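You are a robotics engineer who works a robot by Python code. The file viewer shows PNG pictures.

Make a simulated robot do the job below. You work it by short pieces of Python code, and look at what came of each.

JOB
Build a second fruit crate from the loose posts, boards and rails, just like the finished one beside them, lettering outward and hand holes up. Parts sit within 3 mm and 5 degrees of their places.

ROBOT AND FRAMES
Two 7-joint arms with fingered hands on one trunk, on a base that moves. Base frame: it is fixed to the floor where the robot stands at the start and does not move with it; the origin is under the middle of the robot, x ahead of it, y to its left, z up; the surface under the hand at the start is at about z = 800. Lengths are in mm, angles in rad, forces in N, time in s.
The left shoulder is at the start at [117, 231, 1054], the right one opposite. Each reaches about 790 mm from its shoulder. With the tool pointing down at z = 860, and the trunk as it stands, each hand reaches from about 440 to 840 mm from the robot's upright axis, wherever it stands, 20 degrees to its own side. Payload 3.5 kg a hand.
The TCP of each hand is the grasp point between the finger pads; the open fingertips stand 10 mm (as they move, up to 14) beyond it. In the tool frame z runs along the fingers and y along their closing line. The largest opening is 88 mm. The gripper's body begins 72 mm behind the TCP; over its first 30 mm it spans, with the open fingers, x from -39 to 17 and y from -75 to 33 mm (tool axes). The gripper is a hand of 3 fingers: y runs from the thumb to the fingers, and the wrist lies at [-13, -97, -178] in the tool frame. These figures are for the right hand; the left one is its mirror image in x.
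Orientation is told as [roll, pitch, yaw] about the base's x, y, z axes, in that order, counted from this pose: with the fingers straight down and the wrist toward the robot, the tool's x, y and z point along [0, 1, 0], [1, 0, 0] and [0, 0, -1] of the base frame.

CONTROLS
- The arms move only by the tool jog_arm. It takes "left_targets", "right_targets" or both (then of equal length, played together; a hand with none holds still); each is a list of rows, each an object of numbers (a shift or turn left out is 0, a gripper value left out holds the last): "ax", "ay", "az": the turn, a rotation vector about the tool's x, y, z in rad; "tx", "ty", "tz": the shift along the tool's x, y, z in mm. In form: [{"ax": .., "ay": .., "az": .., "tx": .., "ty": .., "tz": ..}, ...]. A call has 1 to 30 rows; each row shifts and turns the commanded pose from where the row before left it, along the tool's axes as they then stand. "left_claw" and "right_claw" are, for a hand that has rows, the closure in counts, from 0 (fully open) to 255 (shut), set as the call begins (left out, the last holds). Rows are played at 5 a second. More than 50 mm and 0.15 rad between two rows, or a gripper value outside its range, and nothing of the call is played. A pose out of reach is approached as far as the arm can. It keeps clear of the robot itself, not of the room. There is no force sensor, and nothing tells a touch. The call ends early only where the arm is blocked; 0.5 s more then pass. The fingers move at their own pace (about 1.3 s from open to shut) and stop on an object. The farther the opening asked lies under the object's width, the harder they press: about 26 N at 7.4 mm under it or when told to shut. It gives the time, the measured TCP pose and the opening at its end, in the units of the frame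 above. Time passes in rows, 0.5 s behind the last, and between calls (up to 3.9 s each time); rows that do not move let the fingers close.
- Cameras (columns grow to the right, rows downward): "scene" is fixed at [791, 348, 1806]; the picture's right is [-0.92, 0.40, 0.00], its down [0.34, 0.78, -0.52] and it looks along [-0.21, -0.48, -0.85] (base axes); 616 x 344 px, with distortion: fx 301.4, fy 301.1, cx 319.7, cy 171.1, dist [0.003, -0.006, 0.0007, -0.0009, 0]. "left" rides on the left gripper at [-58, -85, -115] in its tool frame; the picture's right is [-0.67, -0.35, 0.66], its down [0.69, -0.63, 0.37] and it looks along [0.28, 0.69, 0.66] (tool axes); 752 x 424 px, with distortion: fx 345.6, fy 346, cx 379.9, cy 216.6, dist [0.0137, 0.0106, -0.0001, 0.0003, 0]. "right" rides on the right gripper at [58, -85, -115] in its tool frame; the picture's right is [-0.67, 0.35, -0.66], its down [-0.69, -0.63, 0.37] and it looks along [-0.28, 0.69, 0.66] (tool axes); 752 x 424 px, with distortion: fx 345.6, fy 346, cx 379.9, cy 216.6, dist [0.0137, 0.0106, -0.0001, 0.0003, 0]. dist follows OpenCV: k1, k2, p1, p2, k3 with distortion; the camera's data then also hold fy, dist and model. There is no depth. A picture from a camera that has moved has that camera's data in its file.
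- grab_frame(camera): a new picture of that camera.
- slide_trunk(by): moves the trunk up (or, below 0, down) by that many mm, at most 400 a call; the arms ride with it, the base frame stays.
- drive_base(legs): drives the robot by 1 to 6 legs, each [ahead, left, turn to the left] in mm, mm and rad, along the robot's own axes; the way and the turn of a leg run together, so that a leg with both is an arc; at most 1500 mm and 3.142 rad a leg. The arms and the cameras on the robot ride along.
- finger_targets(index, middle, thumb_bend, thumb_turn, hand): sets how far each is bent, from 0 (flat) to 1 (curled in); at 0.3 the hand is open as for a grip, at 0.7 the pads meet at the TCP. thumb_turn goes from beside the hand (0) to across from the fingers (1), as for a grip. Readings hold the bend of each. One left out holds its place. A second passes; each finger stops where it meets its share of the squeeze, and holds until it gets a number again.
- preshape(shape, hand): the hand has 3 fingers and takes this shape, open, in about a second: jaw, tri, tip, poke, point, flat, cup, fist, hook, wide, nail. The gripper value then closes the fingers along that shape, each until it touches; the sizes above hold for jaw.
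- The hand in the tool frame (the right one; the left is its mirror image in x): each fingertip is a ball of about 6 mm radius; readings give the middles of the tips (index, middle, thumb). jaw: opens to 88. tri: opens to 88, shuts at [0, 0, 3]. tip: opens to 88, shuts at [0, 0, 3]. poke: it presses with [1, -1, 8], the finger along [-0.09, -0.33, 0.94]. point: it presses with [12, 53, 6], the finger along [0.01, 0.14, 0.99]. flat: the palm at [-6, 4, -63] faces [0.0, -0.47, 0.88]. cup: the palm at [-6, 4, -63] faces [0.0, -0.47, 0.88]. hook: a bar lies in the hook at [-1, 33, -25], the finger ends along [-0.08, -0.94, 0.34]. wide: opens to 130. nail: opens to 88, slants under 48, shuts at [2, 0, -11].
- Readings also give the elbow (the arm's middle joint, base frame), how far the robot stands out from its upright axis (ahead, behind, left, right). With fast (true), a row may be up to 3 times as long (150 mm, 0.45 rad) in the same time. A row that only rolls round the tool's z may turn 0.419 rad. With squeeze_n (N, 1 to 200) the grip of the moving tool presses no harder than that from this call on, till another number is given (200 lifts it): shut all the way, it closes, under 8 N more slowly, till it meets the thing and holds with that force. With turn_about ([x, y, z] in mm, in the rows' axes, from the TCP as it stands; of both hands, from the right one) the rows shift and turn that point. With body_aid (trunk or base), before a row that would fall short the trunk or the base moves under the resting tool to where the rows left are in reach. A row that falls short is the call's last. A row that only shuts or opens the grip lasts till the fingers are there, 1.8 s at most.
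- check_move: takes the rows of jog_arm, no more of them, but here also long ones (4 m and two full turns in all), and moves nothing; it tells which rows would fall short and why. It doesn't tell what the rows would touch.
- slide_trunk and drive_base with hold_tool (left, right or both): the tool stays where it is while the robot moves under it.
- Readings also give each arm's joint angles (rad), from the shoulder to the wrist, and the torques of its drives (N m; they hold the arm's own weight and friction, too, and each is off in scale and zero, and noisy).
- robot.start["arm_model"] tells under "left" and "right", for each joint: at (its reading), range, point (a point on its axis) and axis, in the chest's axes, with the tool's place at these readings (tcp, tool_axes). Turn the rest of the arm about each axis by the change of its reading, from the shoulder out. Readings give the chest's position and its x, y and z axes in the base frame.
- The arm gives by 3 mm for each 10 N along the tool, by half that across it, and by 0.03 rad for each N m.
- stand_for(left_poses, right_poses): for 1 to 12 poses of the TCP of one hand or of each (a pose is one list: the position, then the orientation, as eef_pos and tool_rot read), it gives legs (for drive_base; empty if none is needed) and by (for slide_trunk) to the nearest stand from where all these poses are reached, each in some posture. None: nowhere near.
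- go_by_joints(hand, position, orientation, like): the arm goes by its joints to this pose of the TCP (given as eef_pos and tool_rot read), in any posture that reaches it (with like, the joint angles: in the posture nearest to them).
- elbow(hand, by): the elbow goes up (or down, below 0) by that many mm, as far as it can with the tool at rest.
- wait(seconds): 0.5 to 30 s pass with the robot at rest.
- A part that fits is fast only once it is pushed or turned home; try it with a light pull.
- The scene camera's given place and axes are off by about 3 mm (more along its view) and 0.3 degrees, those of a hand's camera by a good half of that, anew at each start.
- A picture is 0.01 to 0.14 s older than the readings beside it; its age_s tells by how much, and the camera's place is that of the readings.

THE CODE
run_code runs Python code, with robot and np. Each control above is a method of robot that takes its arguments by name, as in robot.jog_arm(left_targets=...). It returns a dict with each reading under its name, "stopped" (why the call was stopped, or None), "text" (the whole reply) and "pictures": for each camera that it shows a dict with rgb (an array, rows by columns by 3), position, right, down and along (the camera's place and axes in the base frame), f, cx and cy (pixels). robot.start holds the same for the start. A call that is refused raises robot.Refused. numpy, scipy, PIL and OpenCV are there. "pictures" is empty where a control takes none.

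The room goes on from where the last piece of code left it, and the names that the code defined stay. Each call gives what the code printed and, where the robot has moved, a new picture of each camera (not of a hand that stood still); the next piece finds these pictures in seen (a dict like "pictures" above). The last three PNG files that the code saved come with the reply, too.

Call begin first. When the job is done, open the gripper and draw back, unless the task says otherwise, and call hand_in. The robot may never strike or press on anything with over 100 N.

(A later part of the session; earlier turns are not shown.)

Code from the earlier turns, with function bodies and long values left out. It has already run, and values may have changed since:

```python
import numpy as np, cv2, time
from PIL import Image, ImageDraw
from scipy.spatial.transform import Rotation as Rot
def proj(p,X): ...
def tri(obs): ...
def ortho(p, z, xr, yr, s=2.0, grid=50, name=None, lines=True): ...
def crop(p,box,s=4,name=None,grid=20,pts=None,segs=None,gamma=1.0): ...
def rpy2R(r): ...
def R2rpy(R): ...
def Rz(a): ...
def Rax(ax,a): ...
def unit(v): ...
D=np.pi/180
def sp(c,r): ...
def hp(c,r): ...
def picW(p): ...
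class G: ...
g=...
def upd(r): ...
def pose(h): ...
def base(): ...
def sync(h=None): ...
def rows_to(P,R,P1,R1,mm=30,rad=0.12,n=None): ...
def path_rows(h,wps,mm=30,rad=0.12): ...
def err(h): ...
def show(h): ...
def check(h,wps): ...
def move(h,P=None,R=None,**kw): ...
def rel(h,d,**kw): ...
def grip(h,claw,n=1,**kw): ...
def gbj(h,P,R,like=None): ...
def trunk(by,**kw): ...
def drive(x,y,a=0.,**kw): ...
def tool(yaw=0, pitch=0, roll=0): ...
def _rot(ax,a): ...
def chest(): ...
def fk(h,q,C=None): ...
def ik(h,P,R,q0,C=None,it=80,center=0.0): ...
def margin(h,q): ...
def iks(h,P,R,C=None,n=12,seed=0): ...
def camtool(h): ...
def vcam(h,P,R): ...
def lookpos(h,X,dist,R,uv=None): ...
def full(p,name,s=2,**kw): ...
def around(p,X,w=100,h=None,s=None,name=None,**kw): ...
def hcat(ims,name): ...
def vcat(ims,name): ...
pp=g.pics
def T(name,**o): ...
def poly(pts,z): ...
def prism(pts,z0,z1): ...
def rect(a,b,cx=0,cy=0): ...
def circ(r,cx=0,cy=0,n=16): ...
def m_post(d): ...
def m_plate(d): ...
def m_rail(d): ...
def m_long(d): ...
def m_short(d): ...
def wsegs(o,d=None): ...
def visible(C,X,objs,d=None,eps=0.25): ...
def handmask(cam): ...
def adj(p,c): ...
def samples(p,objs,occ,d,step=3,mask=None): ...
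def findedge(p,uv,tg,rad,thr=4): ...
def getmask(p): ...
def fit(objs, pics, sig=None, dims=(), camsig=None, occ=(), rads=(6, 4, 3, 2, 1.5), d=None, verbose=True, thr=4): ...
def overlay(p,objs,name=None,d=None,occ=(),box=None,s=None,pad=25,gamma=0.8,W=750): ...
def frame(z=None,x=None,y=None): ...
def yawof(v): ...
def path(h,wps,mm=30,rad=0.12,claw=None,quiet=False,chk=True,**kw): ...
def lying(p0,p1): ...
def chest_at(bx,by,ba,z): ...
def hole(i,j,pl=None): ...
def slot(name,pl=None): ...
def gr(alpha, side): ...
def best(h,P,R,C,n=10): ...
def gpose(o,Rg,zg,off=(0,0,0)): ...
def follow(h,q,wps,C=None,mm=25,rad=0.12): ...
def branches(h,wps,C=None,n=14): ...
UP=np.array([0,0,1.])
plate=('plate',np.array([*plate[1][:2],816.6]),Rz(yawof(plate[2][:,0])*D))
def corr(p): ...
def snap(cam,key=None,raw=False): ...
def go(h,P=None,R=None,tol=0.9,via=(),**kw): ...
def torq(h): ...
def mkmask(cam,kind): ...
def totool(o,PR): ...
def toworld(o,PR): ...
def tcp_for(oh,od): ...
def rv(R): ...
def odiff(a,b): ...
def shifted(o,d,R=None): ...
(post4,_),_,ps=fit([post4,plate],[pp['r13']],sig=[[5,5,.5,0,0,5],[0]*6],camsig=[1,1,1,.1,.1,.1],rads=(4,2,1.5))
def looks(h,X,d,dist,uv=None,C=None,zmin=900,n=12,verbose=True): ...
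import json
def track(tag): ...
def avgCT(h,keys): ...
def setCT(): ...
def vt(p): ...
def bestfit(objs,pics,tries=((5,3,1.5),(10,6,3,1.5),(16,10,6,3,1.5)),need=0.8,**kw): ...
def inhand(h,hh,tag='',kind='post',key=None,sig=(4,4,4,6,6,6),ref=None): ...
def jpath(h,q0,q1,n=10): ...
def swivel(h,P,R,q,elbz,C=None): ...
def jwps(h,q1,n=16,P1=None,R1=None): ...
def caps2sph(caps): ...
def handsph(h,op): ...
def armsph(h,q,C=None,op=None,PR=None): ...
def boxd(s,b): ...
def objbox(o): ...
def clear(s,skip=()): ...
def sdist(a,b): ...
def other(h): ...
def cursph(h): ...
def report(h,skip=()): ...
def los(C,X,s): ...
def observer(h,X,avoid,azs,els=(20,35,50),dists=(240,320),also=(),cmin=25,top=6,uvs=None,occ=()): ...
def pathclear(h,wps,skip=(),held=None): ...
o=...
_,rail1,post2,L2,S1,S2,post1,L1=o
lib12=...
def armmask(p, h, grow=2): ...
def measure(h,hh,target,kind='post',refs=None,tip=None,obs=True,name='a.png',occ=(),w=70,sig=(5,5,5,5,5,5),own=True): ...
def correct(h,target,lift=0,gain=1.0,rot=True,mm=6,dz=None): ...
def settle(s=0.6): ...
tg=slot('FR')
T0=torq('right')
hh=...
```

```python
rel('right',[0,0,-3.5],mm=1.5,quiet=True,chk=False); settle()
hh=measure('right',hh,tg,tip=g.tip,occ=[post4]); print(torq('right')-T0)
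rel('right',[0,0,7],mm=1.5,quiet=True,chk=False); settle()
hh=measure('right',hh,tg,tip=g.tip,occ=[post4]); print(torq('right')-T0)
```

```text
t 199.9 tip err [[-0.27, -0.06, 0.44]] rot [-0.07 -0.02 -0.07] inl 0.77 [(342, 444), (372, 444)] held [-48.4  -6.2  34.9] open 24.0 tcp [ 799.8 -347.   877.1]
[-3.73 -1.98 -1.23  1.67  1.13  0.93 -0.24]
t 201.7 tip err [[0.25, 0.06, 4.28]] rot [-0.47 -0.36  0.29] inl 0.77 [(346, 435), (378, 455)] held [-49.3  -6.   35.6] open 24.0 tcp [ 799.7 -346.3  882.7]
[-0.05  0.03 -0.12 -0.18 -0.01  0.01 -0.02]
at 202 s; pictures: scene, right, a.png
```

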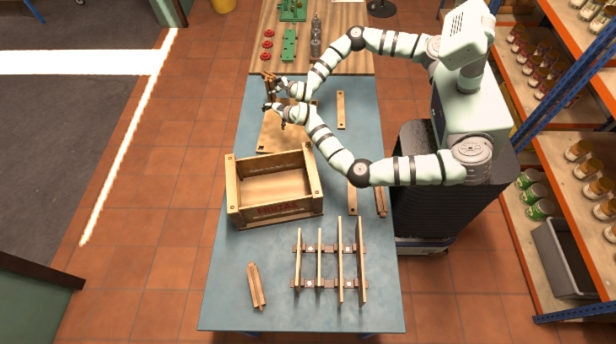

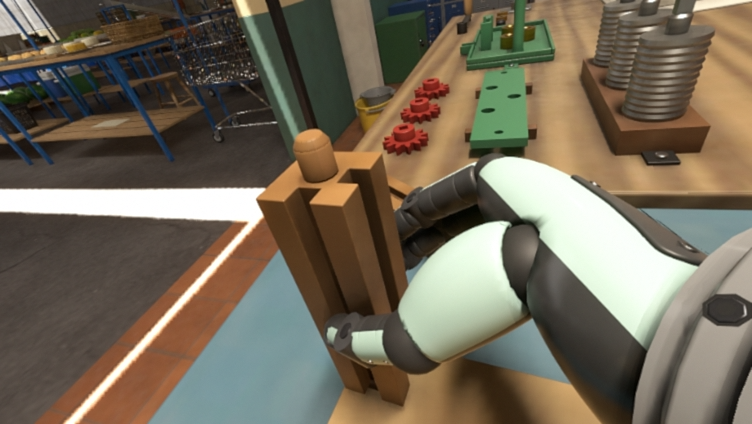

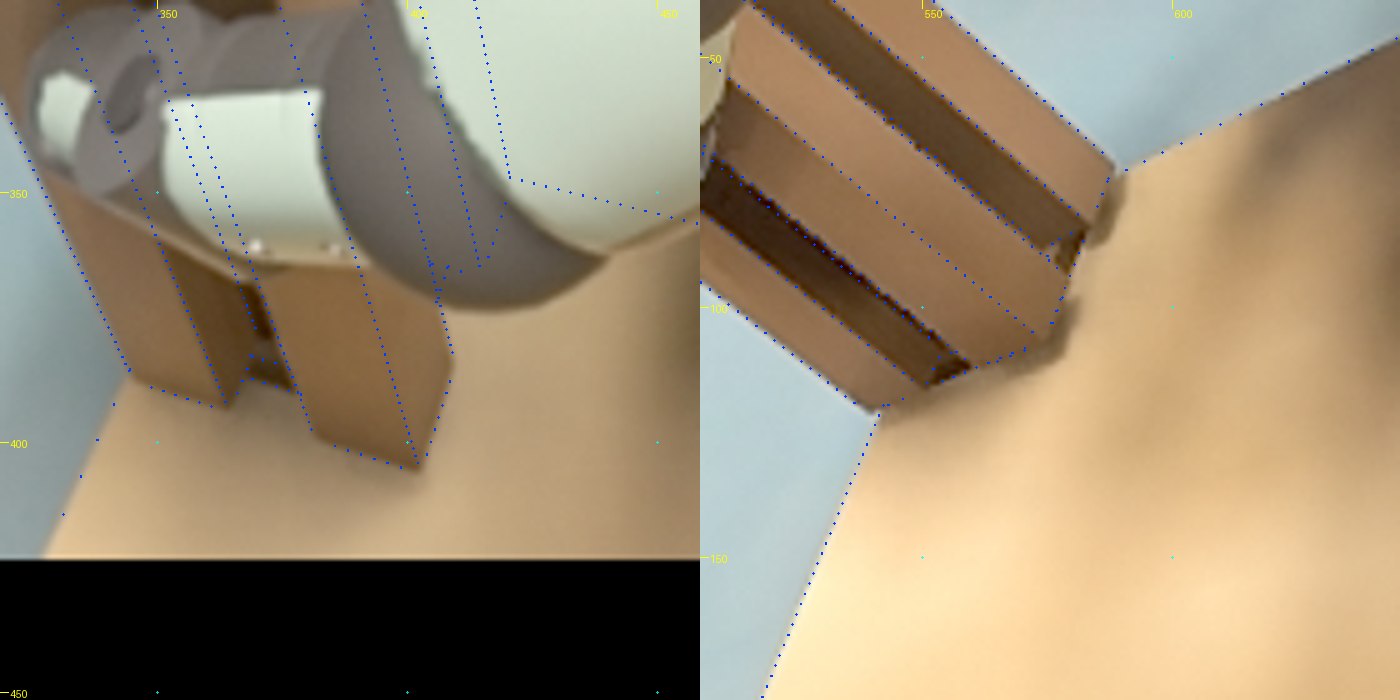

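```python
rel('right',[0,0,-5],mm=1.5,quiet=True,chk=False); settle()
hh=measure('right',hh,tg,tip=g.tip,occ=[post4],name=None); print(torq('right')-T0)
grip('right',70)
R=g.cmd['right'][1]; rel('right',-R[:,2]*60,mm=12)
def placed(name_or_obj,cams,refs=None,occ=(),name='a.png'):
    t=slot(name_or_obj) if isinstance(name_or_obj,str) else name_or_obj; refs=[plate] if refs is None else refs
    pics=[]
    for c in cams:
        q=snap(c); q['mask']=handmask(c)|armmask(q,other(c))|armmask(q,c,0)&False
        if g.st[c+'_opening']<75: q['mask']=q['mask']|mkmask(c,'half')
        pics.append(q)
    o,_,ps=bestfit([t]+refs,pics,sig=[[2,2,2,2,2,2]]+[[0]*6]*len(refs),camsig=[1,1,1,.15,.15,.15],occ=occ)
    print('placed err',*[x.round(2) for x in odiff(o[0],t)],[(int(a),b) for a,b in g.inl],'cams',g.x[6*len(o):-6].round(1))
    if name: hcat([overlay(p,o[:1],occ=list(occ)+refs,W=600) for p in ps],name)
    return o[0]
g.objs['FR']=placed('FR',['left','right'])
```

```text
t 203.4 tip err [[0.19, -0.21, 0.17]] rot [-0.03 -0.09 -0.1 ] inl 0.78 [(351, 440), (365, 442)] held [-48.7  -6.3  35.1] open 24.0 tcp [ 799.8 -345.2  878. ]
[-2.26 -1.15 -0.85  0.8   0.7   0.5  -0.15]
right open 62.5 tips [[4.7, 36.1, 3.7], [-9.6, 37.5, 3.9], [-0.2, -39.3, 1.5]] bend [0.41, 0.41, 0.42, 0.99]
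right P [ 749.6 -342.3  909.6] err [-1.6  0.5  1.1] [-0.03  0.   -0.04] open 64.7 elb [ 430. -429. 1119.] q [ 1.72  0.91 -1.75  1.58  1.23 -1.92 -2.41]
placed err [ 0.21 -0.08  0.17] [ 0.06  0.03 -0.43] [(420, 519), (393, 419)] cams [-0.5  0.3 -1.   0.1 -0.   0.1  0.2  1.1 -1.   0.1  0.1 -0. ]
at 206 s; pictures: scene, right, a.png
```

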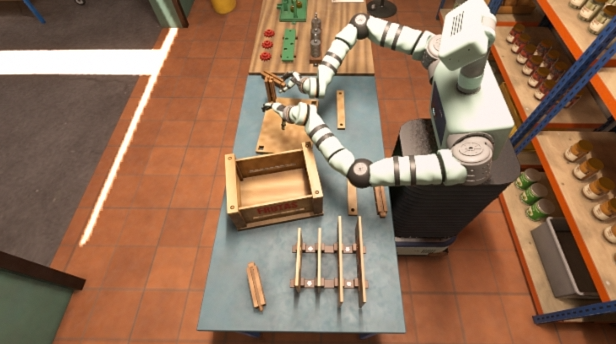

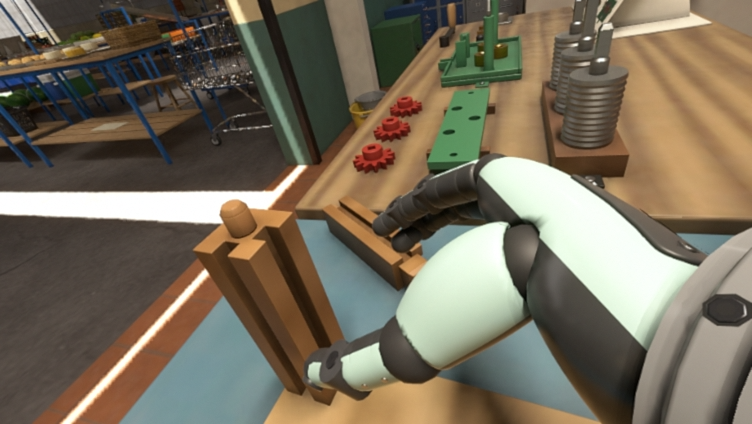

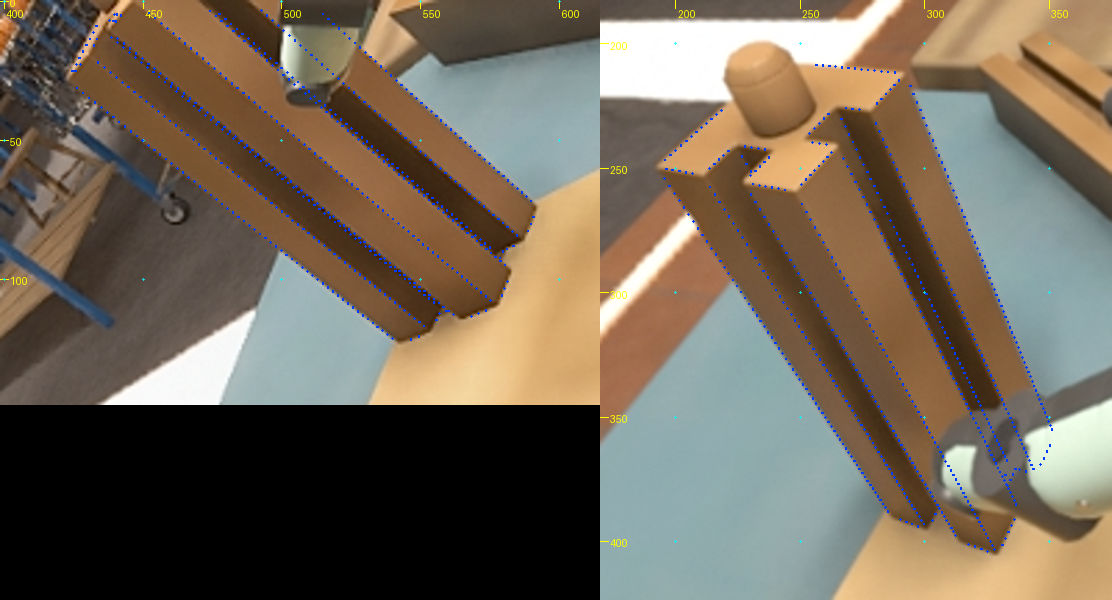

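```python
sync()
wps=[(g.cmd['left'][0]+[-80,40,100],None),([480,170,1090],tool(-15))]
if pathclear('left',wps)>20: path('left',wps,mm=35)
wps=[(g.cmd['right'][0]+[-70,0,60],None),([620,-330,1060],None)]
if pathclear('right',wps)>10: path('right',wps,mm=30)
def grX(alpha,side):
    # post lying with its X groove up; side=+1: thumb on the grooved side face
    a=alpha*D; return frame(z=-np.array([np.cos(a),0,np.sin(a)]),y=np.array([0,-side,0.]))
C=chest_at(80,-330,0,1080)
for al in (0,-15,-25):
    Pp,Rp=gpose(post4,grX(al,1),57,(0,0,-2.3)); print(al,Pp)
    for q in iks('right',Pp,Rp,C,n=16): print('  ',q.round(2),margin('right',q).round(2),fk('right',q,C)[2][3].round(0),clear(armsph('right',q,C,op=58),skip=['post4']))
```

```text
path clear 37 (crate), other arm 40
left P [ 479.1  172.1 1088.5] err [-0.9  2.1 -1.5] [-0.21 -0.12 -0.32] open 87.7 elb [ 244.  445. 1183.] q [ 1.59  1.74 -0.69  2.32  2.21 -1.64  1.34]
path clear 34 (FR), other arm 310
right P [ 620.7 -329.3 1060.1] err [0.7 0.7 0.1] [-0.13 -0.16  0.06] open 64.7 elb [ 367. -474. 1224.] q [ 2.15  1.22 -1.76  2.19  1.87 -2.43 -2.07]
0 [ 811.682 -477.482  817.699]
   [ 1.66  0.11  1.67  0.43 -0.29 -1.46 -0.87] 0.4 [ 481. -529. 1034.] (np.float64(6.699422742884622), 'table')
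   [ 1.68  0.53 -1.75  0.43 -0.87  1.03  1.88] 0.39 [ 484. -593. 1056.] (np.float64(6.699433140576161), 'table')
   [1.65 0.11 1.63 0.43 2.04 1.46 1.44] 0.39 [ 481. -529. 1032.] (np.float64(6.699434072075292), 'table')
   [ 1.51  0.47 -0.83  0.42 -1.89  1.24  1.93] 0.39 [ 480. -594. 1025.] (np.float64(6.699425779712556), 'table')
   [ 1.46  0.4  -0.39  0.42  1.56 -1.35 -0.51] 0.39 [ 478. -585. 1014.] (np.float64(3.8441529320410766), 'stuff')
   [ 1.46  0.25  0.36  0.42  0.91 -1.5  -0.57] 0.39 [ 477. -561. 1006.] (np.float64(6.699440906438895), 'table')
   [ 1.8   0.45 -2.46  0.42 -2.66 -0.99 -0.92] 0.11 [ 487. -575. 1072.] (np.float64(6.699420515313818), 'table')
   [ 1.81  0.2   2.54  0.42 -1.18 -1.25 -1.03] 0.03 [ 485. -536. 1062.] (np.float64(6.705703007533202), 'table')
-15 [ 811.205 -477.125  817.621]
   [ 1.28  0.52 -0.57  0.92  1.35 -1.21 -0.28] 0.89 [ 457. -632.  971.] (np.float64(-31.15816699579466), 'stuff')
   [ 1.38  0.63 -0.9   0.93 -2.15  1.04  2.32] 0.68 [ 463. -649. 1002.] (np.float64(-0.42245062720644455), 'stuff')
   [ 1.76  0.71 -1.86  0.94 -1.14  0.56  2.37] 0.63 [ 478. -638. 1095.] (np.float64(6.395277680631011), 'table')
   [ 1.22  0.18  0.18  0.92  0.85 -1.51 -0.48] 0.58 [ 446. -559.  932.] (np.float64(-20.654613518936117), 'stuff')
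   [ 1.85 -0.14  2.08  0.93 -0.61 -1.24 -1.37] 0.27 [ 461. -443. 1058.] (np.float64(6.395289408611006), 'table')
   [ 1.71 -0.18  1.73  0.94 -0.33 -1.37 -1.21] 0.22 [ 455. -443. 1023.] (np.float64(6.395282642494749), 'table')
   [ 1.59 -0.19  1.45  0.94  2.18  1.46  1.22] 0.22 [ 451. -451.  998.] (np.float64(6.395282611817265), 'table')
   [ 2.    0.53 -2.54  0.92 -2.79 -0.42 -1.23] 0.03 [ 483. -582. 1139.] (np.float64(6.425151042266748), 'table')
-25 [ 810.904 -476.899  817.484]
   [ 1.32  0.66 -0.89  1.11  1.26 -1.   -0.12] 1.06 [ 454. -662.  988.] (np.float64(-13.669537132437313), 'stuff')
   [ 1.17  0.47 -0.44  1.1   1.05 -1.23 -0.25] 0.87 [ 441. -629.  938.] (np.float64(-64.06555786934791), 'stuff')
   [ 1.12  0.18  0.06  1.09  0.76 -1.42 -0.47] 0.58 [ 429. -565.  906.] (np.float64(-26.50688623490123), 'stuff')
   [ 1.32  0.66 -0.9   1.11 -2.41  0.99  2.5 ] 0.45 [ 454. -662.  989.] (np.float64(-12.926373804593368), 'stuff')
   [ 1.85 -0.27  2.01  1.11 -0.5  -1.13 -1.57] 0.13 [ 443. -409. 1047.] (np.float64(5.558414345042593), 'table')
   [ 2.02  0.58 -2.45  1.1  -0.47  0.12  2.29] 0.11 [ 480. -591. 1151.] (np.float64(5.558412457080863), 'table')
   [ 1.47 -0.29  1.24  1.11  2.32  1.39  1.2 ] 0.11 [ 428. -430.  965.] (np.float64(5.558410431635821), 'table')
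at 213 s; pictures: scene, right, left
```

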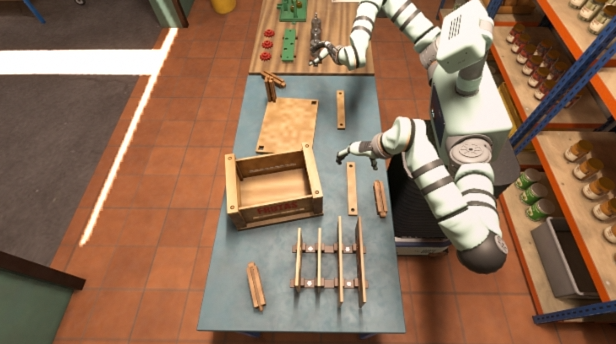

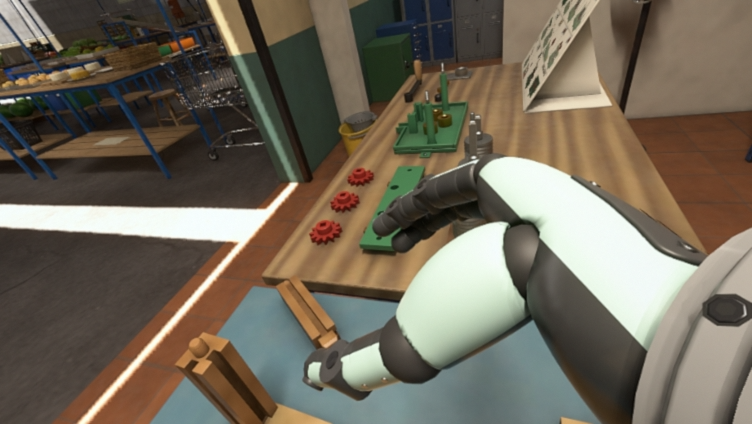

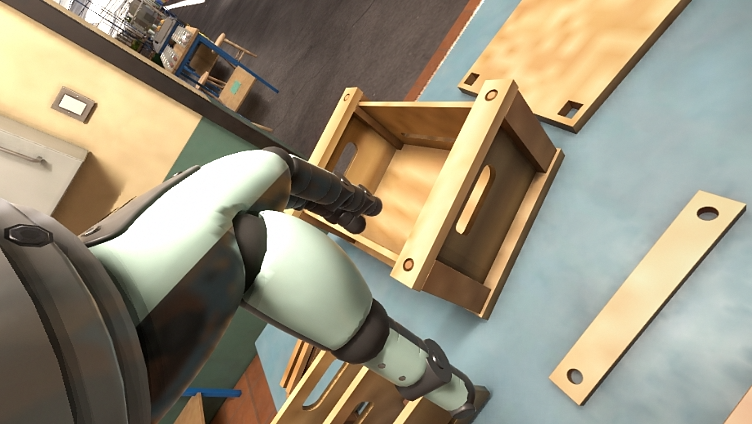

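```python
pa=snap('right','n1')
def loadpic(n):
    j=json.load(open('pics/%s.json'%n)); p={k:(np.array(v) if isinstance(v,list) else v) for k,v in j.items()}; p['rgb']=np.array(Image.open('pics/%s.png'%n).convert('RGB')); p=picW(p); p['cam']=n.split('_')[1]; return corr(p)
pb=g.ps[0]
hcat([crop(pb,(500,0,752,200),s=2.5,grid=20),crop(pp['r12'],(520,100,752,250),s=3,grid=20)],'a.png')
hcat([crop(pp['l8'],(470,270,600,424),s=4,grid=20),crop(pp['s2'],(280,0,350,80),s=8,grid=10)],'b.png')
```

```text
at 213 s; pictures: a.png, b.png
```

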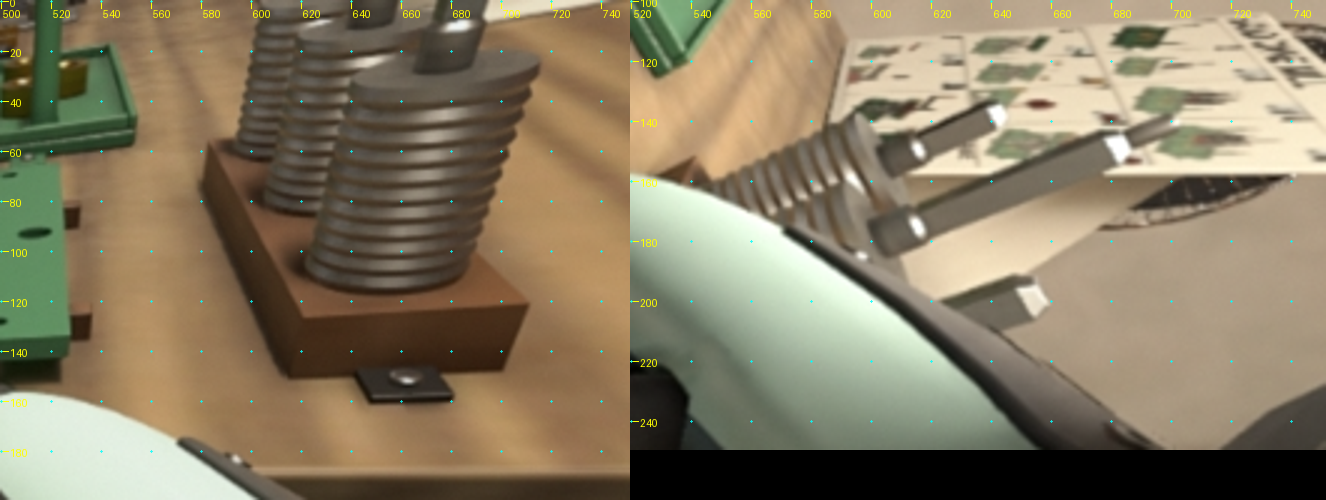

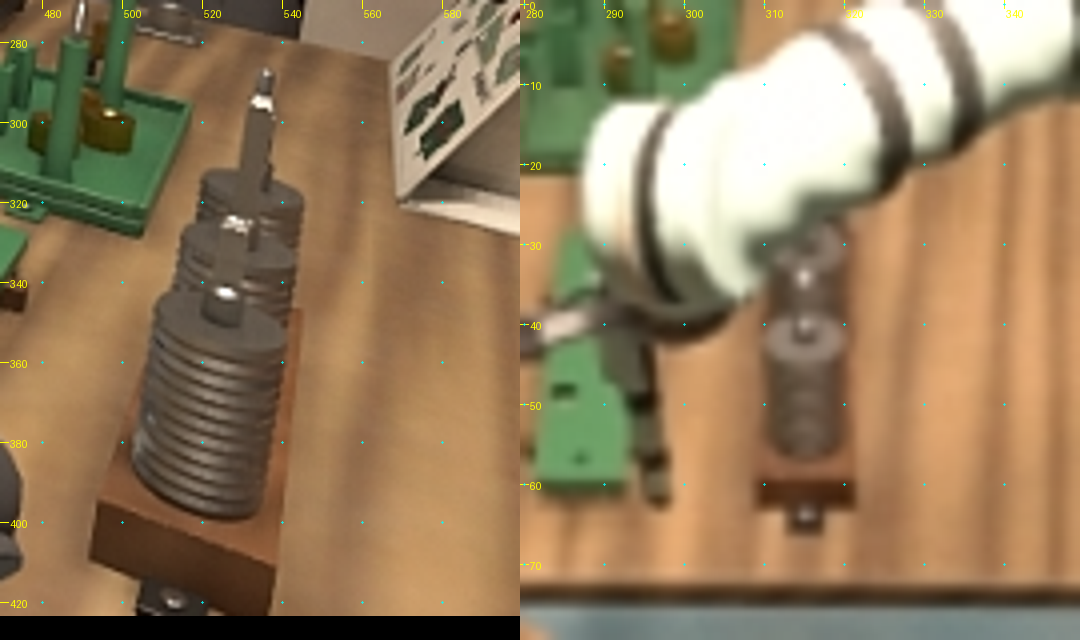

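```python
print(tri([(pp['r12'],(655,199)),(pp['l8'],(528.5,324.5)),(pp['s2'],(315,34))]))
print(tri([(pp['r12'],(701,140)),(pp['l8'],(536,287))]))
g.boxes['stuff']=([640,-1200,830],np.eye(3),[290,590,40]); g.boxes['shafts']=([628,-750,890],np.eye(3),[40,135,100])
drive(80,-250,0)
al=-15; Rg=grX(al,1); Pp,Rp=gpose(post4,Rg,57,(0,0,-2.3))
Ph=Pp+[-90,30,200]
for q in iks('right',Pp,Rp,n=20): print('  ',q.round(2),margin('right',q).round(2),fk('right',q)[2][3].round(0),clear(armsph('right',q,op=58),skip=['post4','table']))
show('right')
```

```text
(array([ 614.168, -647.106,  937.107]), [array([ 2.7, -3.1]), array([-0.7,  1.2]), array([0.4, 0.1])])
(array([ 612.029, -742.478,  976.794]), [array([ 1.8, -2.1]), array([0.5, 1.1])])
base [  83.655 -253.87    -0.002]
   [ 1.65  0.82 -1.72  0.89 -1.12  0.65  2.11] 0.85 [ 461. -602. 1083.] (np.float64(17.244066836027713), 'shafts')
   [ 1.31  0.72 -0.81  0.88  1.67 -1.07 -0.46] 0.84 [ 447. -604. 1002.] (np.float64(-12.976833602170867), 'shafts')
   [ 1.23  0.62 -0.51  0.87  1.47 -1.22 -0.46] 0.84 [ 444. -588.  977.] (np.float64(-2.1603042750225683), 'shafts')
   [ 1.31  0.72 -0.82  0.88 -2.05  1.07  2.1 ] 0.81 [ 447. -604. 1003.] (np.float64(-13.016511464840502), 'shafts')
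   [ 1.2   0.26  0.33  0.87  0.88 -1.56 -0.63] 0.66 [ 444. -511.  940.] (np.float64(20.136092049937375), 'next')
   [ 1.78  0.01  2.05  0.88 -0.54 -1.33 -1.43] 0.41 [ 473. -413. 1055.] (np.float64(20.136091528714758), 'next')
   [ 1.65 -0.04  1.71  0.89 -0.25 -1.46 -1.27] 0.37 [ 467. -413. 1022.] (np.float64(20.136092046783613), 'next')
   [ 1.59 -0.04  1.57  0.89  2.13  1.51  1.06] 0.36 [ 465. -416. 1010.] (np.float64(20.136091886303358), 'next')
   [ 1.93  0.65 -2.54  0.88 -2.69 -0.53 -1.39] 0.03 [ 476. -547. 1133.] (np.float64(20.193992569745873), 'next')
right P [ 640.3 -519.6 1060.1] err [0. 0. 0.] [0. 0. 0.] open 64.7 elb [ 388. -664. 1228.] q [ 2.15  1.22 -1.76  2.19  1.87 -2.43 -2.07]
at 215 s; pictures: scene, right, left
```

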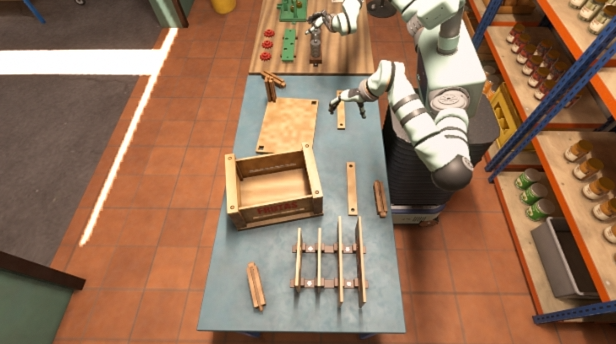

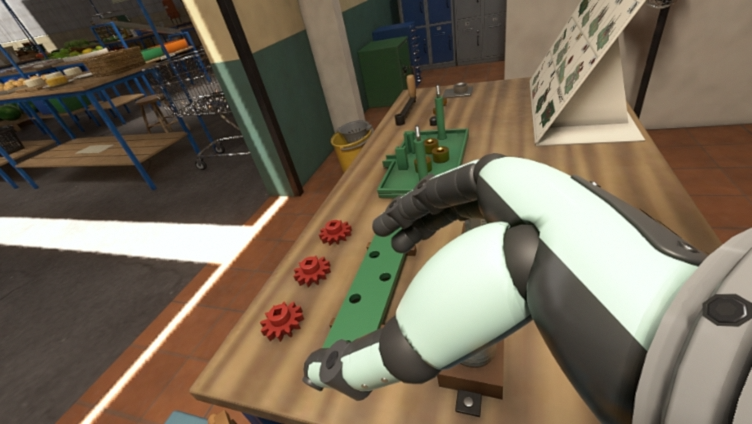

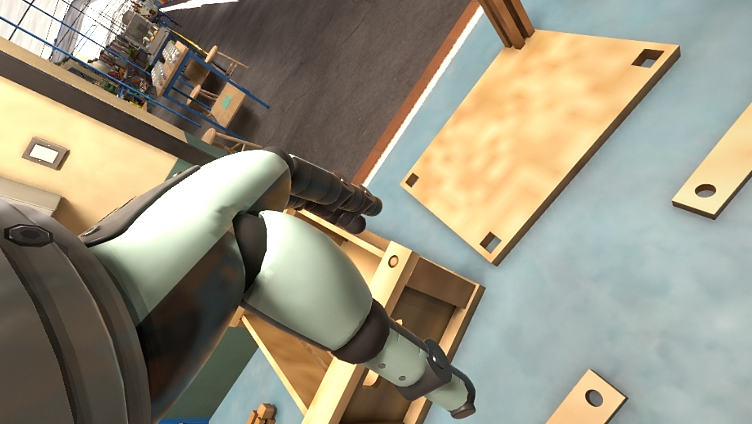

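```python
g.boxes['shafts']=([613,-770,890],np.eye(3),[35,60,92]); g.boxes['shaft1']=([614,-647,870],np.eye(3),[32,32,70])
Ph=Pp+[-70,10,170]
q1=swivel('right',Ph,Rp,[1.5,0.8,-1.2,1.3,2.0,-1.1,-0.4],1130); print(q1)
w=jwps('right',q1,10,Ph,Rp)
print([x[0].round(0).tolist() for x in w])
if pathclear('right',w)>30:
    path('right',w,mm=35,rad=0.14)
    grip('right',85)
    wps=[(Pp+70*UP,Rp),(Pp,Rp)]; pathclear('right',wps,skip=['post4','table']); print(check('right',wps)[:100])
    go('right',Pp+70*UP,Rp); report('right')
    p=snap('right'); p['mask']=mkmask('right','half')
    (post4,),_,_=bestfit([post4],[p],sig=[[5,5,.7,0,0,3]]); print(post4[1],g.frac,g.x[:6]); overlay(p,[post4],'a.png')
```

```text
[ 1.67   1.146 -1.201  1.431  1.954 -1.144 -0.031]
[[651.0, -520.0, 1049.0], [660.0, -520.0, 1038.0], [669.0, -519.0, 1026.0], [676.0, -517.0, 1015.0], [683.0, -512.0, 1003.0], [691.0, -505.0, 993.0], [699.0, -496.0, 985.0], [710.0, -486.0, 981.0], [724.0, -475.0, 982.0], [741.0, -467.0, 988.0]]
path clear 79 (FR), other arm 307
right P [ 741.6 -466.3  987.2] err [ 0.4  0.8 -0.4] [-0.27  0.12  0.04] open 64.7 elb [ 408. -673. 1159.] q [ 1.81  1.18 -1.42  1.46  2.02 -1.02 -0.07]
right open 58.6 tips [[4.7, 35.4, 2.7], [-8.8, 35.3, 3.7], [-0.1, -34.9, 2.6]] bend [0.43, 0.44, 0.43, 0.99]
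path clear 20 (next), other arm 416
every row is in reach
right fingertips at the last pose, as now bent (base frame): [[574.0, -746.0, 
right P [ 812.5 -477.5  887.5] err [ 1.3 -0.3 -0.1] [ 0.21  0.19 -0.13] open 59.3 elb [ 450. -626. 1095.] q [ 1.63  0.91 -1.37  0.99  2.08 -0.92 -0.43]
right clear 49 (post4), other arm 443
[ 767.862 -443.54   814.756] 0.8917975567190227 [ 1.803 -0.229 -0.644  0.     0.    -0.113]
at 225 s; pictures: scene, right, a.png
```

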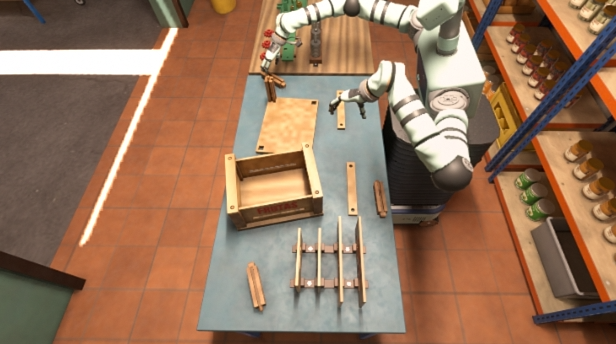

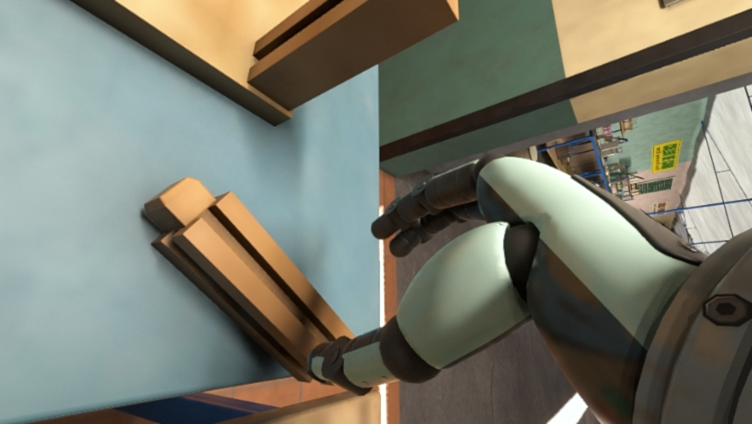

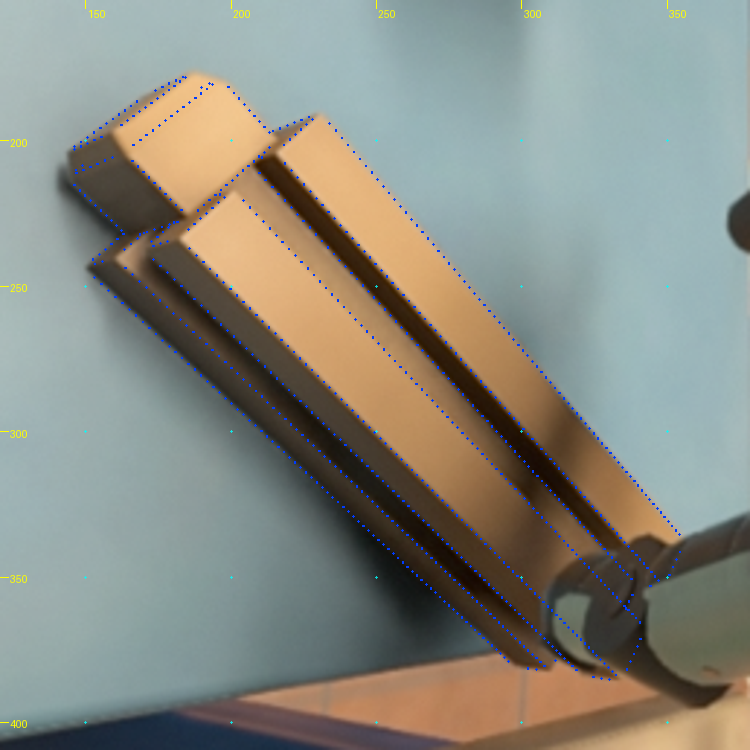

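```python
lib13=r'''
def descend(h,o,Rg,zg,off=(0,0,-2.3),skip=(),kind='half'):
    Pp,Rp=gpose(o,Rg,zg,off)
    go(h,Pp+25*UP,Rp,mm=15,quiet=True)
    for lift in (0,0,0):
        p=snap(h); p['mask']=mkmask(h,kind)
        r,_,_=bestfit([o],[p],sig=[[4,4,1.5,.3,.3,2]]); 
        if g.frac<0.6: print('poor fit',g.frac); overlay(p,r,'a.png'); raise RuntimeError('fit')
        Pp,Rp=gpose(r[0],Rg,zg,off); P,R=vt(p); d=Pp-P
        print('to go',d.round(1),'frac %.2f'%g.frac)
        if np.linalg.norm(d)<1.5: break
        sync(h); move(h,g.cmd[h][0]+d,Rp,mm=8,quiet=True); settle(0.5)
    p=snap(h); p['mask']=mkmask(h,kind); r,_,_=bestfit([o],[p],sig=[[4,4,1.5,.3,.3,2]]); hh=totool(r[0],vt(p))
    print('tcp in part frame',(-hh[2].T@hh[1]).round(1)); report(h,skip); return hh
'''
open('lib13.py','w').write(lib13); exec(lib13)
hh=descend('right',post4,Rg,57,skip=['post4','table'])
grip('right',255,squeeze_n=8)
hh=inhand('right',hh,'gripped')
rel('right',[0,0,12],mm=4)
hh=inhand('right',hh,'lifted')
settle(4); hh=inhand('right',hh)
```

```text
to go [  0.3   0.4 -25.1] frac 0.86
to go [-0.6 -0.1  1. ] frac 0.82
tcp in part frame [ 1.2 -0.4 56.8]
right clear 18 (next), other arm 444
right open 25.8 tips [[4.7, 17.0, 3.7], [-9.3, 18.0, 2.8], [0.0, -24.2, 3.0]] bend [0.6, 0.6, 0.55, 1.0]
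gripped t 230.9 open 25.8 held [ 54.9  -4.3 -12.6] [-0.47 -0.44 -0.28] inl 0.81 of 539
right P [ 811.4 -477.7  828.6] err [-0.9  0.   0.6] [0.07 0.32 0.03] open 24.6 elb [ 453. -614. 1061.] q [ 1.53  0.84 -1.37  0.92  2.05 -0.83 -0.52]
lifted t 232.0 open 24.6 held [ 54.9  -2.7 -15.1] [-1.43  2.39  0.78] inl 0.83 of 534
 t 236.0 open 25.4 held [ 55.6  -2.6 -13.3] [-2.17  0.32  1.26] inl 0.82 of 542
at 236 s; pictures: scene, right
```

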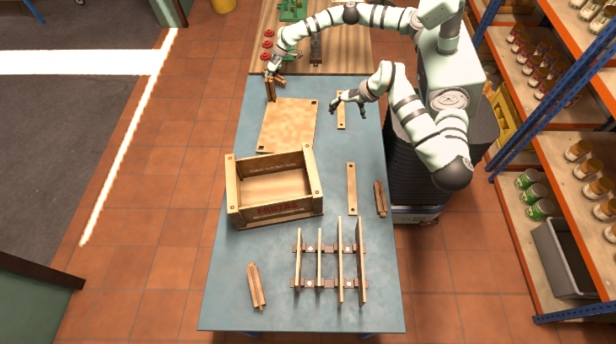

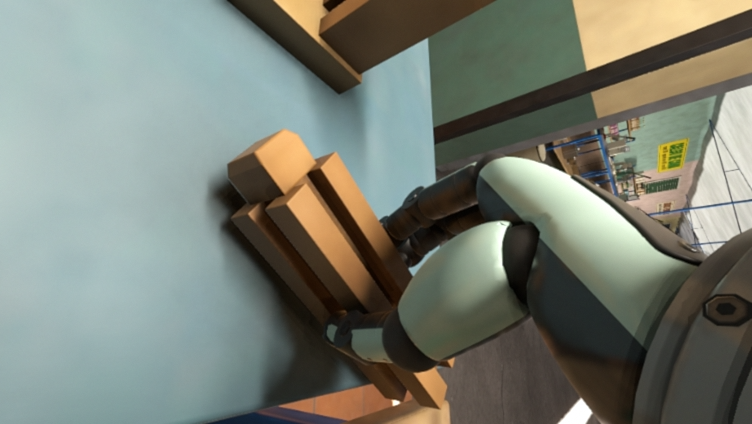

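```python
g.objs.pop('post4')
sync('right'); P=g.cmd['right'][0]
path('right',[(P+[-40,25,15],None),([620,-440,862],None)],mm=20)
hh=inhand('right',hh)
drive(0,-40,0)
hh=inhand('right',hh)
zdir=np.array([np.cos(45*D),np.sin(45*D),0]); lay=('post',np.array([490,-100,815.4])-57*zdir,frame(z=zdir,x=UP))
Pl,Rl=tcp_for(hh,lay); print(Pl,R2rpy(Rl)/D)
wps=[(Pl+45*UP,Rl),(Pl+3*UP,Rl)]
pathclear('right',wps,skip=['table'],held=hh); print(check('right',wps)[:200])
```

```text
right P [ 618.9 -440.2  864.3] err [-1.1 -0.2  2.3] [-0.14 -0.18 -0.06] open 25.4 elb [ 370. -720. 1133.] q [ 1.64  1.35 -1.56  2.05  1.33 -0.76  0.52]
 t 238.7 open 25.4 held [ 55.5  -2.4 -13.1] [-2.24  0.36  1.32] inl 0.85 of 541
base [  1.109 -26.234  -0.004]
 t 241.1 open 25.4 held [ 55.6  -2.1 -13.2] [-2.25  0.42  1.68] inl 0.82 of 547
[487.777 -97.707 817.331] [-15.396   2.614 136.028]
path clear 33 (plate), other arm 284
every row is in reach
right fingertips at the last pose, as now bent (base frame): [[395.0, -274.0, 815.0], [407.0, -268.0, 819.0], [413.0, -308.0, 818.0]]
at 241 s; pictures: scene, right, left
```

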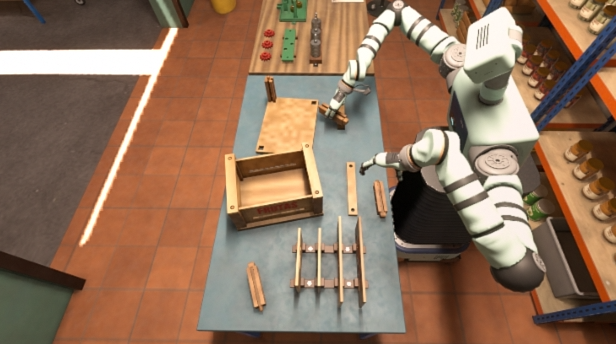

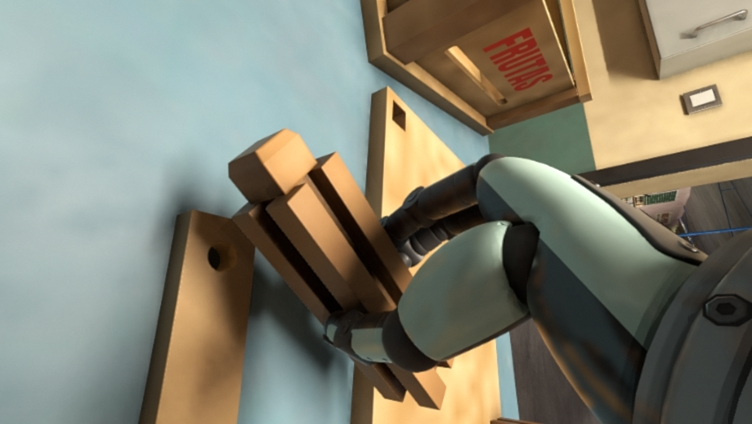

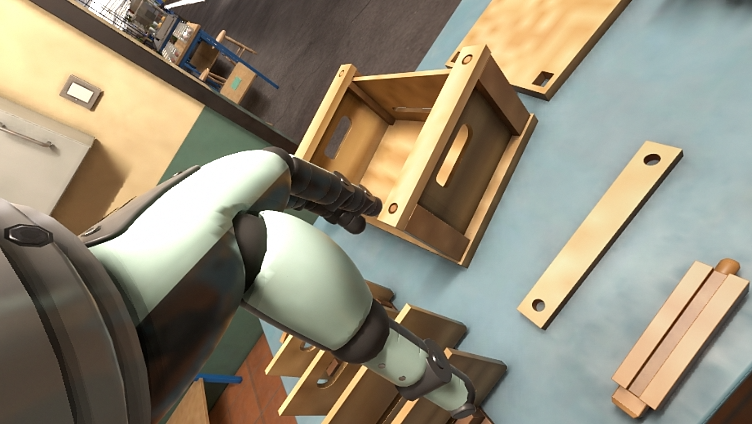

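```python
go('right',Pl+45*UP,Rl,mm=20,rad=0.1)
hh=inhand('right',hh); Pl,Rl=tcp_for(hh,lay)
go('right',Pl+6*UP,Rl,mm=10)
T0=torq('right')
for i in range(5):
    rel('right',[0,0,-2],mm=1,quiet=True,chk=False); settle(0.5); dT=torq('right')-T0; print(pose('right')[0].round(1),dT)
    if pose('right')[0][2]<Pl[2]-0.3 or np.abs(dT[4:6]).max()>0.4: break
grip('right',85)
rel('right',[0,0,80],mm=15)
p=snap('right'); p['mask']=mkmask('right','half')
(post4,),_,_=bestfit([lay],[p],sig=[[5,5,.7,0,0,3]]); print(post4[1],g.frac,g.x[:6]); g.objs['post4']=post4
C=chest_at(80,540,0,1080); Rg=gr(25,1); Pp,Rp=gpose(post1,Rg,60)
for q in iks('right',Pp,Rp,C,n=20): print('  ',q.round(2),margin('right',q).round(2),fk('right',q,C)[2][3].round(0),clear(armsph('right',q,C,op=58),skip=['post1','table']))
```

```text
right P [488.  -99.5 862.9] err [ 0.2 -1.8  0.6] [-0.28 -0.15 -0.03] open 25.4 elb [ 361. -420. 1086.] q [ 1.59  0.96 -1.35  1.69  2.5  -1.29 -1.23]
 t 245.7 open 25.4 held [ 55.6  -2.2 -13.4] [-2.09  0.61  1.71] inl 0.84 of 546
right P [487.8 -96.9 823.1] err [ 0.1  0.7 -0.3] [-0.04 -0.04 -0.04] open 25.4 elb [ 362. -415. 1065.] q [ 1.52  0.92 -1.37  1.66  2.44 -1.23 -1.3 ]
[487.4 -96.8 821.1] [ 0.4  -0.59  0.05 -0.41  0.03 -0.06 -0.03]
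[486.1 -98.7 819.5] [ 0.48 -0.34  0.03 -0.24  0.04 -0.06 -0.03]
[488.2 -97.2 818.1] [ 0.51 -0.41  0.07 -0.5   0.07 -0.09  0.  ]
[486.5 -98.3 816.2] [-0.79 -1.08 -1.38 -0.18 -0.11 -0.16 -0.03]
right open 58.9 tips [[5.0, 34.8, 4.2], [-10.0, 35.1, 4.1], [1.3, -35.9, 2.8]] bend [0.44, 0.43, 0.44, 0.99]
right P [487.1 -96.9 895.2] err [-0.6  0.6 -0.2] [ 0.  -0.   0.3] open 59.3 elb [ 360. -418. 1106.] q [ 1.64  0.98 -1.34  1.7   2.57 -1.33 -1.21]
[ 447.059 -140.532  815.075] 0.8853820598006644 [-2.636 -0.227 -0.325  0.     0.    -0.271]
   [ 1.63  0.55 -1.46  1.16  1.15 -1.28  1.11] 0.95 [ 483.  269. 1051.] (np.float64(-8.464633387572002), 'rack')
   [ 1.35  0.43 -0.9   1.15  0.86 -1.52  0.9 ] 0.83 [464. 276. 972.] (np.float64(-14.83177741502459), 'rack')
   [ 1.2   0.25 -0.52  1.14  0.59 -1.61  0.69] 0.65 [443. 309. 926.] (np.float64(-49.57976470366451), 'rack')
   [ 1.94  0.49 -2.05  1.15 -2.25  0.94 -2.4 ] 0.52 [ 486.  308. 1125.] (np.float64(-8.464634840258201), 'rack')
   [ 1.13  0.03 -0.15  1.14  0.27 -1.59  0.43] 0.43 [421. 356. 901.] (np.float64(-65.26354477562677), 'rack')
   [ 1.16 -0.25  0.32  1.14  2.15  1.45  2.4 ] 0.15 [397. 425. 904.] (np.float64(-63.15321977885549), 'rack')
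at 255 s; pictures: scene, right
```

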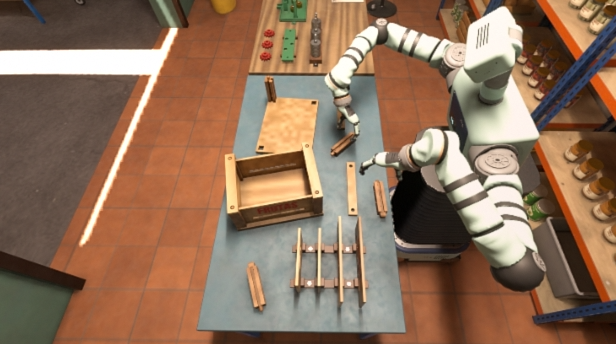

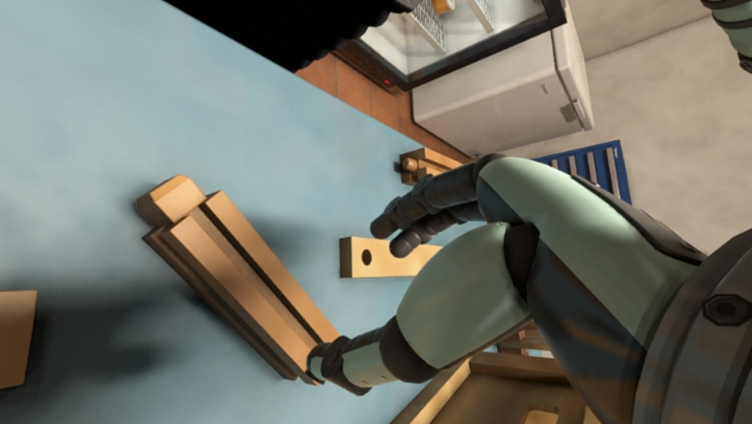

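```python
g.boxes['rack']=([555,385,810],np.eye(3),[125,72,12])
L1=('long',np.array([461.5,384.5,806.6]),L1[2])
g.objs.update(L1=L1,L2=L2,S1=S1,S2=S2,post1=post1,post2=post2,rail1=rail1)
for by,cz in ((540,1080),(620,1080),(560,1130)):
  C=chest_at(80,by,0,cz)
  for al in (0,12,20):
    Rg=gr(al,1); Pp,Rp=gpose(post1,Rg,62)
    q=swivel('right',Pp,Rp,[1.63,0.55,-1.46,1.16,1.15,-1.28,1.11],1080,C); print(by,cz,al,q.round(2),fk('right',q,C)[2][3].round(0),clear(armsph('right',q,C,op=58),skip=['post1','table']))
for bx,by in ((80,100),(80,180)):
  C=chest_at(bx,by,0,1080)
  for al in (12,20):
    Pd,Rd=gpose(slot('FL'),gr(al,1),62)
    for q in iks('right',Pd,Rd,C,n=12): print(by,al,'  ',q.round(2),margin('right',q).round(2),fk('right',q,C)[2][3].round(0),clear(armsph('right',q,C,op=32)))
```

```text
540 1080 0 [ 1.7   0.68 -1.61  1.14  1.52 -0.81  0.9 ] [ 479.  236. 1079.] (np.float64(7.410029369282771), 'S2')
540 1080 12 [ 1.71  0.63 -1.61  1.16  1.34 -1.    1.06] [ 483.  253. 1078.] (np.float64(17.40128540276128), 'S2')
540 1080 20 [ 1.73  0.58 -1.65  1.17  1.27 -1.11  1.13] [ 485.  268. 1080.] (np.float64(18.69477301831079), 'S2')
620 1080 0 [ 1.62  0.86 -1.55  1.21  1.57 -0.78  0.72] [ 460.  261. 1077.] (np.float64(7.410104046442779), 'S2')
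620 1080 12 [ 1.65  0.82 -1.57  1.27  1.33 -0.93  0.94] [ 465.  273. 1080.] (np.float64(17.401700819086194), 'S2')
620 1080 20 [ 1.65  0.79 -1.58  1.29  1.21 -1.06  1.04] [ 469.  284. 1078.] (np.float64(18.69458478967924), 'S2')
560 1130 0 [ 1.48  0.57 -1.47  0.92  1.49 -0.77  0.68] [ 457.  268. 1080.] (np.float64(7.410558716072263), 'S2')
560 1130 12 [ 1.49  0.53 -1.48  0.96  1.24 -0.92  0.89] [ 459.  281. 1080.] (np.float64(17.401603459501658), 'S2')
560 1130 20 [ 1.51  0.49 -1.52  0.97  1.14 -1.02  0.98] [ 461.  294. 1080.] (np.float64(18.69519951200118), 'S2')
100 12    [ 1.49  0.8  -1.78  0.72  0.53  0.84  2.22] 0.68 [ 455. -257. 1029.] (np.float64(35.4607672610954), 'plate')
100 12    [ 1.53  0.79 -1.89  0.72 -2.04 -0.87 -0.51] 0.67 [ 458. -253. 1036.] (np.float64(35.460763761365016), 'plate')
100 12    [ 1.09  0.43  0.1   0.7   1.94 -1.1   0.34] 0.67 [ 428. -211.  921.] (np.float64(34.063621090361195), 'rail2')
100 20    [ 1.08  0.53 -0.13  0.8   1.94 -1.    0.41] 0.76 [ 426. -232.  930.] (np.float64(44.95156217265552), 'plate')
100 20    [ 1.57  0.85 -1.85  0.81  0.5   0.71  2.26] 0.72 [ 456. -264. 1053.] (np.float64(44.95156005865017), 'plate')
100 20    [ 1.61  0.83 -1.98  0.81 -2.11 -0.75 -0.56] 0.59 [ 459. -258. 1061.] (np.float64(44.951558975940934), 'plate')
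180 20    [ 1.47  0.84 -1.77  0.51  0.22  1.01  2.35] 0.47 [ 450. -188. 1028.] (np.float64(44.95157998792306), 'plate')
180 20    [ 1.52  0.82 -1.97  0.51 -2.16 -1.04 -0.29] 0.47 [ 453. -184. 1035.] (np.float64(44.95157049943774), 'plate')
180 20    [ 1.18  0.56  0.16  0.5   1.92 -1.27  0.27] 0.46 [ 440. -160.  961.] (np.float64(44.95157574990898), 'plate')
at 255 s; pictures: none, as the robot has not moved
```

```python
go('right',[520,-230,1020],tool(0),via=[([490,-130,980],None)],mm=35,rad=0.14)
L=looks('left',[460,-200,1140],[0.15,-1,0],380,zmin=1050,verbose=False)
wps=[(L[0][1],L[0][2])]; sync('left')
if pathclear('left',wps)>30:
    path('left',wps,mm=40,rad=0.14)
    p=snap('left'); im=crop(p,(400,0,752,424),s=2.2,grid=0); im2=im.copy(); d=ImageDraw.Draw(im2)
    s=cursph('right'); uv=proj(p,s[:,:3]); dist=np.linalg.norm(s[:,:3]-p['position'],axis=1)
    for c,r,di in zip(s[:,:3],s[:,3],dist):
        v=unit(c-p['position']); a=unit(np.cross(v,UP)); b=np.cross(v,a)
        q=proj(p,np.array([c+r*(a*np.cos(t)+b*np.sin(t)) for t in np.linspace(0,2*np.pi,20)]))
        if np.isfinite(q).all(): d.line([((u-400)*2.2,v_*2.2) for u,v_ in q],fill=(255,0,0))
    hcat([im,im2],'a.png')
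```

```text
right P [ 519.6 -230.  1019.2] err [-0.4  0.  -0.8] [-0.   -0.11 -0.37] open 59.3 elb [ 258. -477. 1238.] q [ 2.28  1.41 -1.78  2.13  1.76 -1.33  1.64]
path clear 89 (L1), other arm 188
left P [ 493.    51.7 1113.2] err [1.  1.3 0.3] [-0.36 -0.05  0.27] open 87.7 elb [276. 440. 999.] q [ 0.96  1.12 -0.36  2.01  2.39 -0.58  0.08]
at 262 s; pictures: scene, right, left, a.png
```

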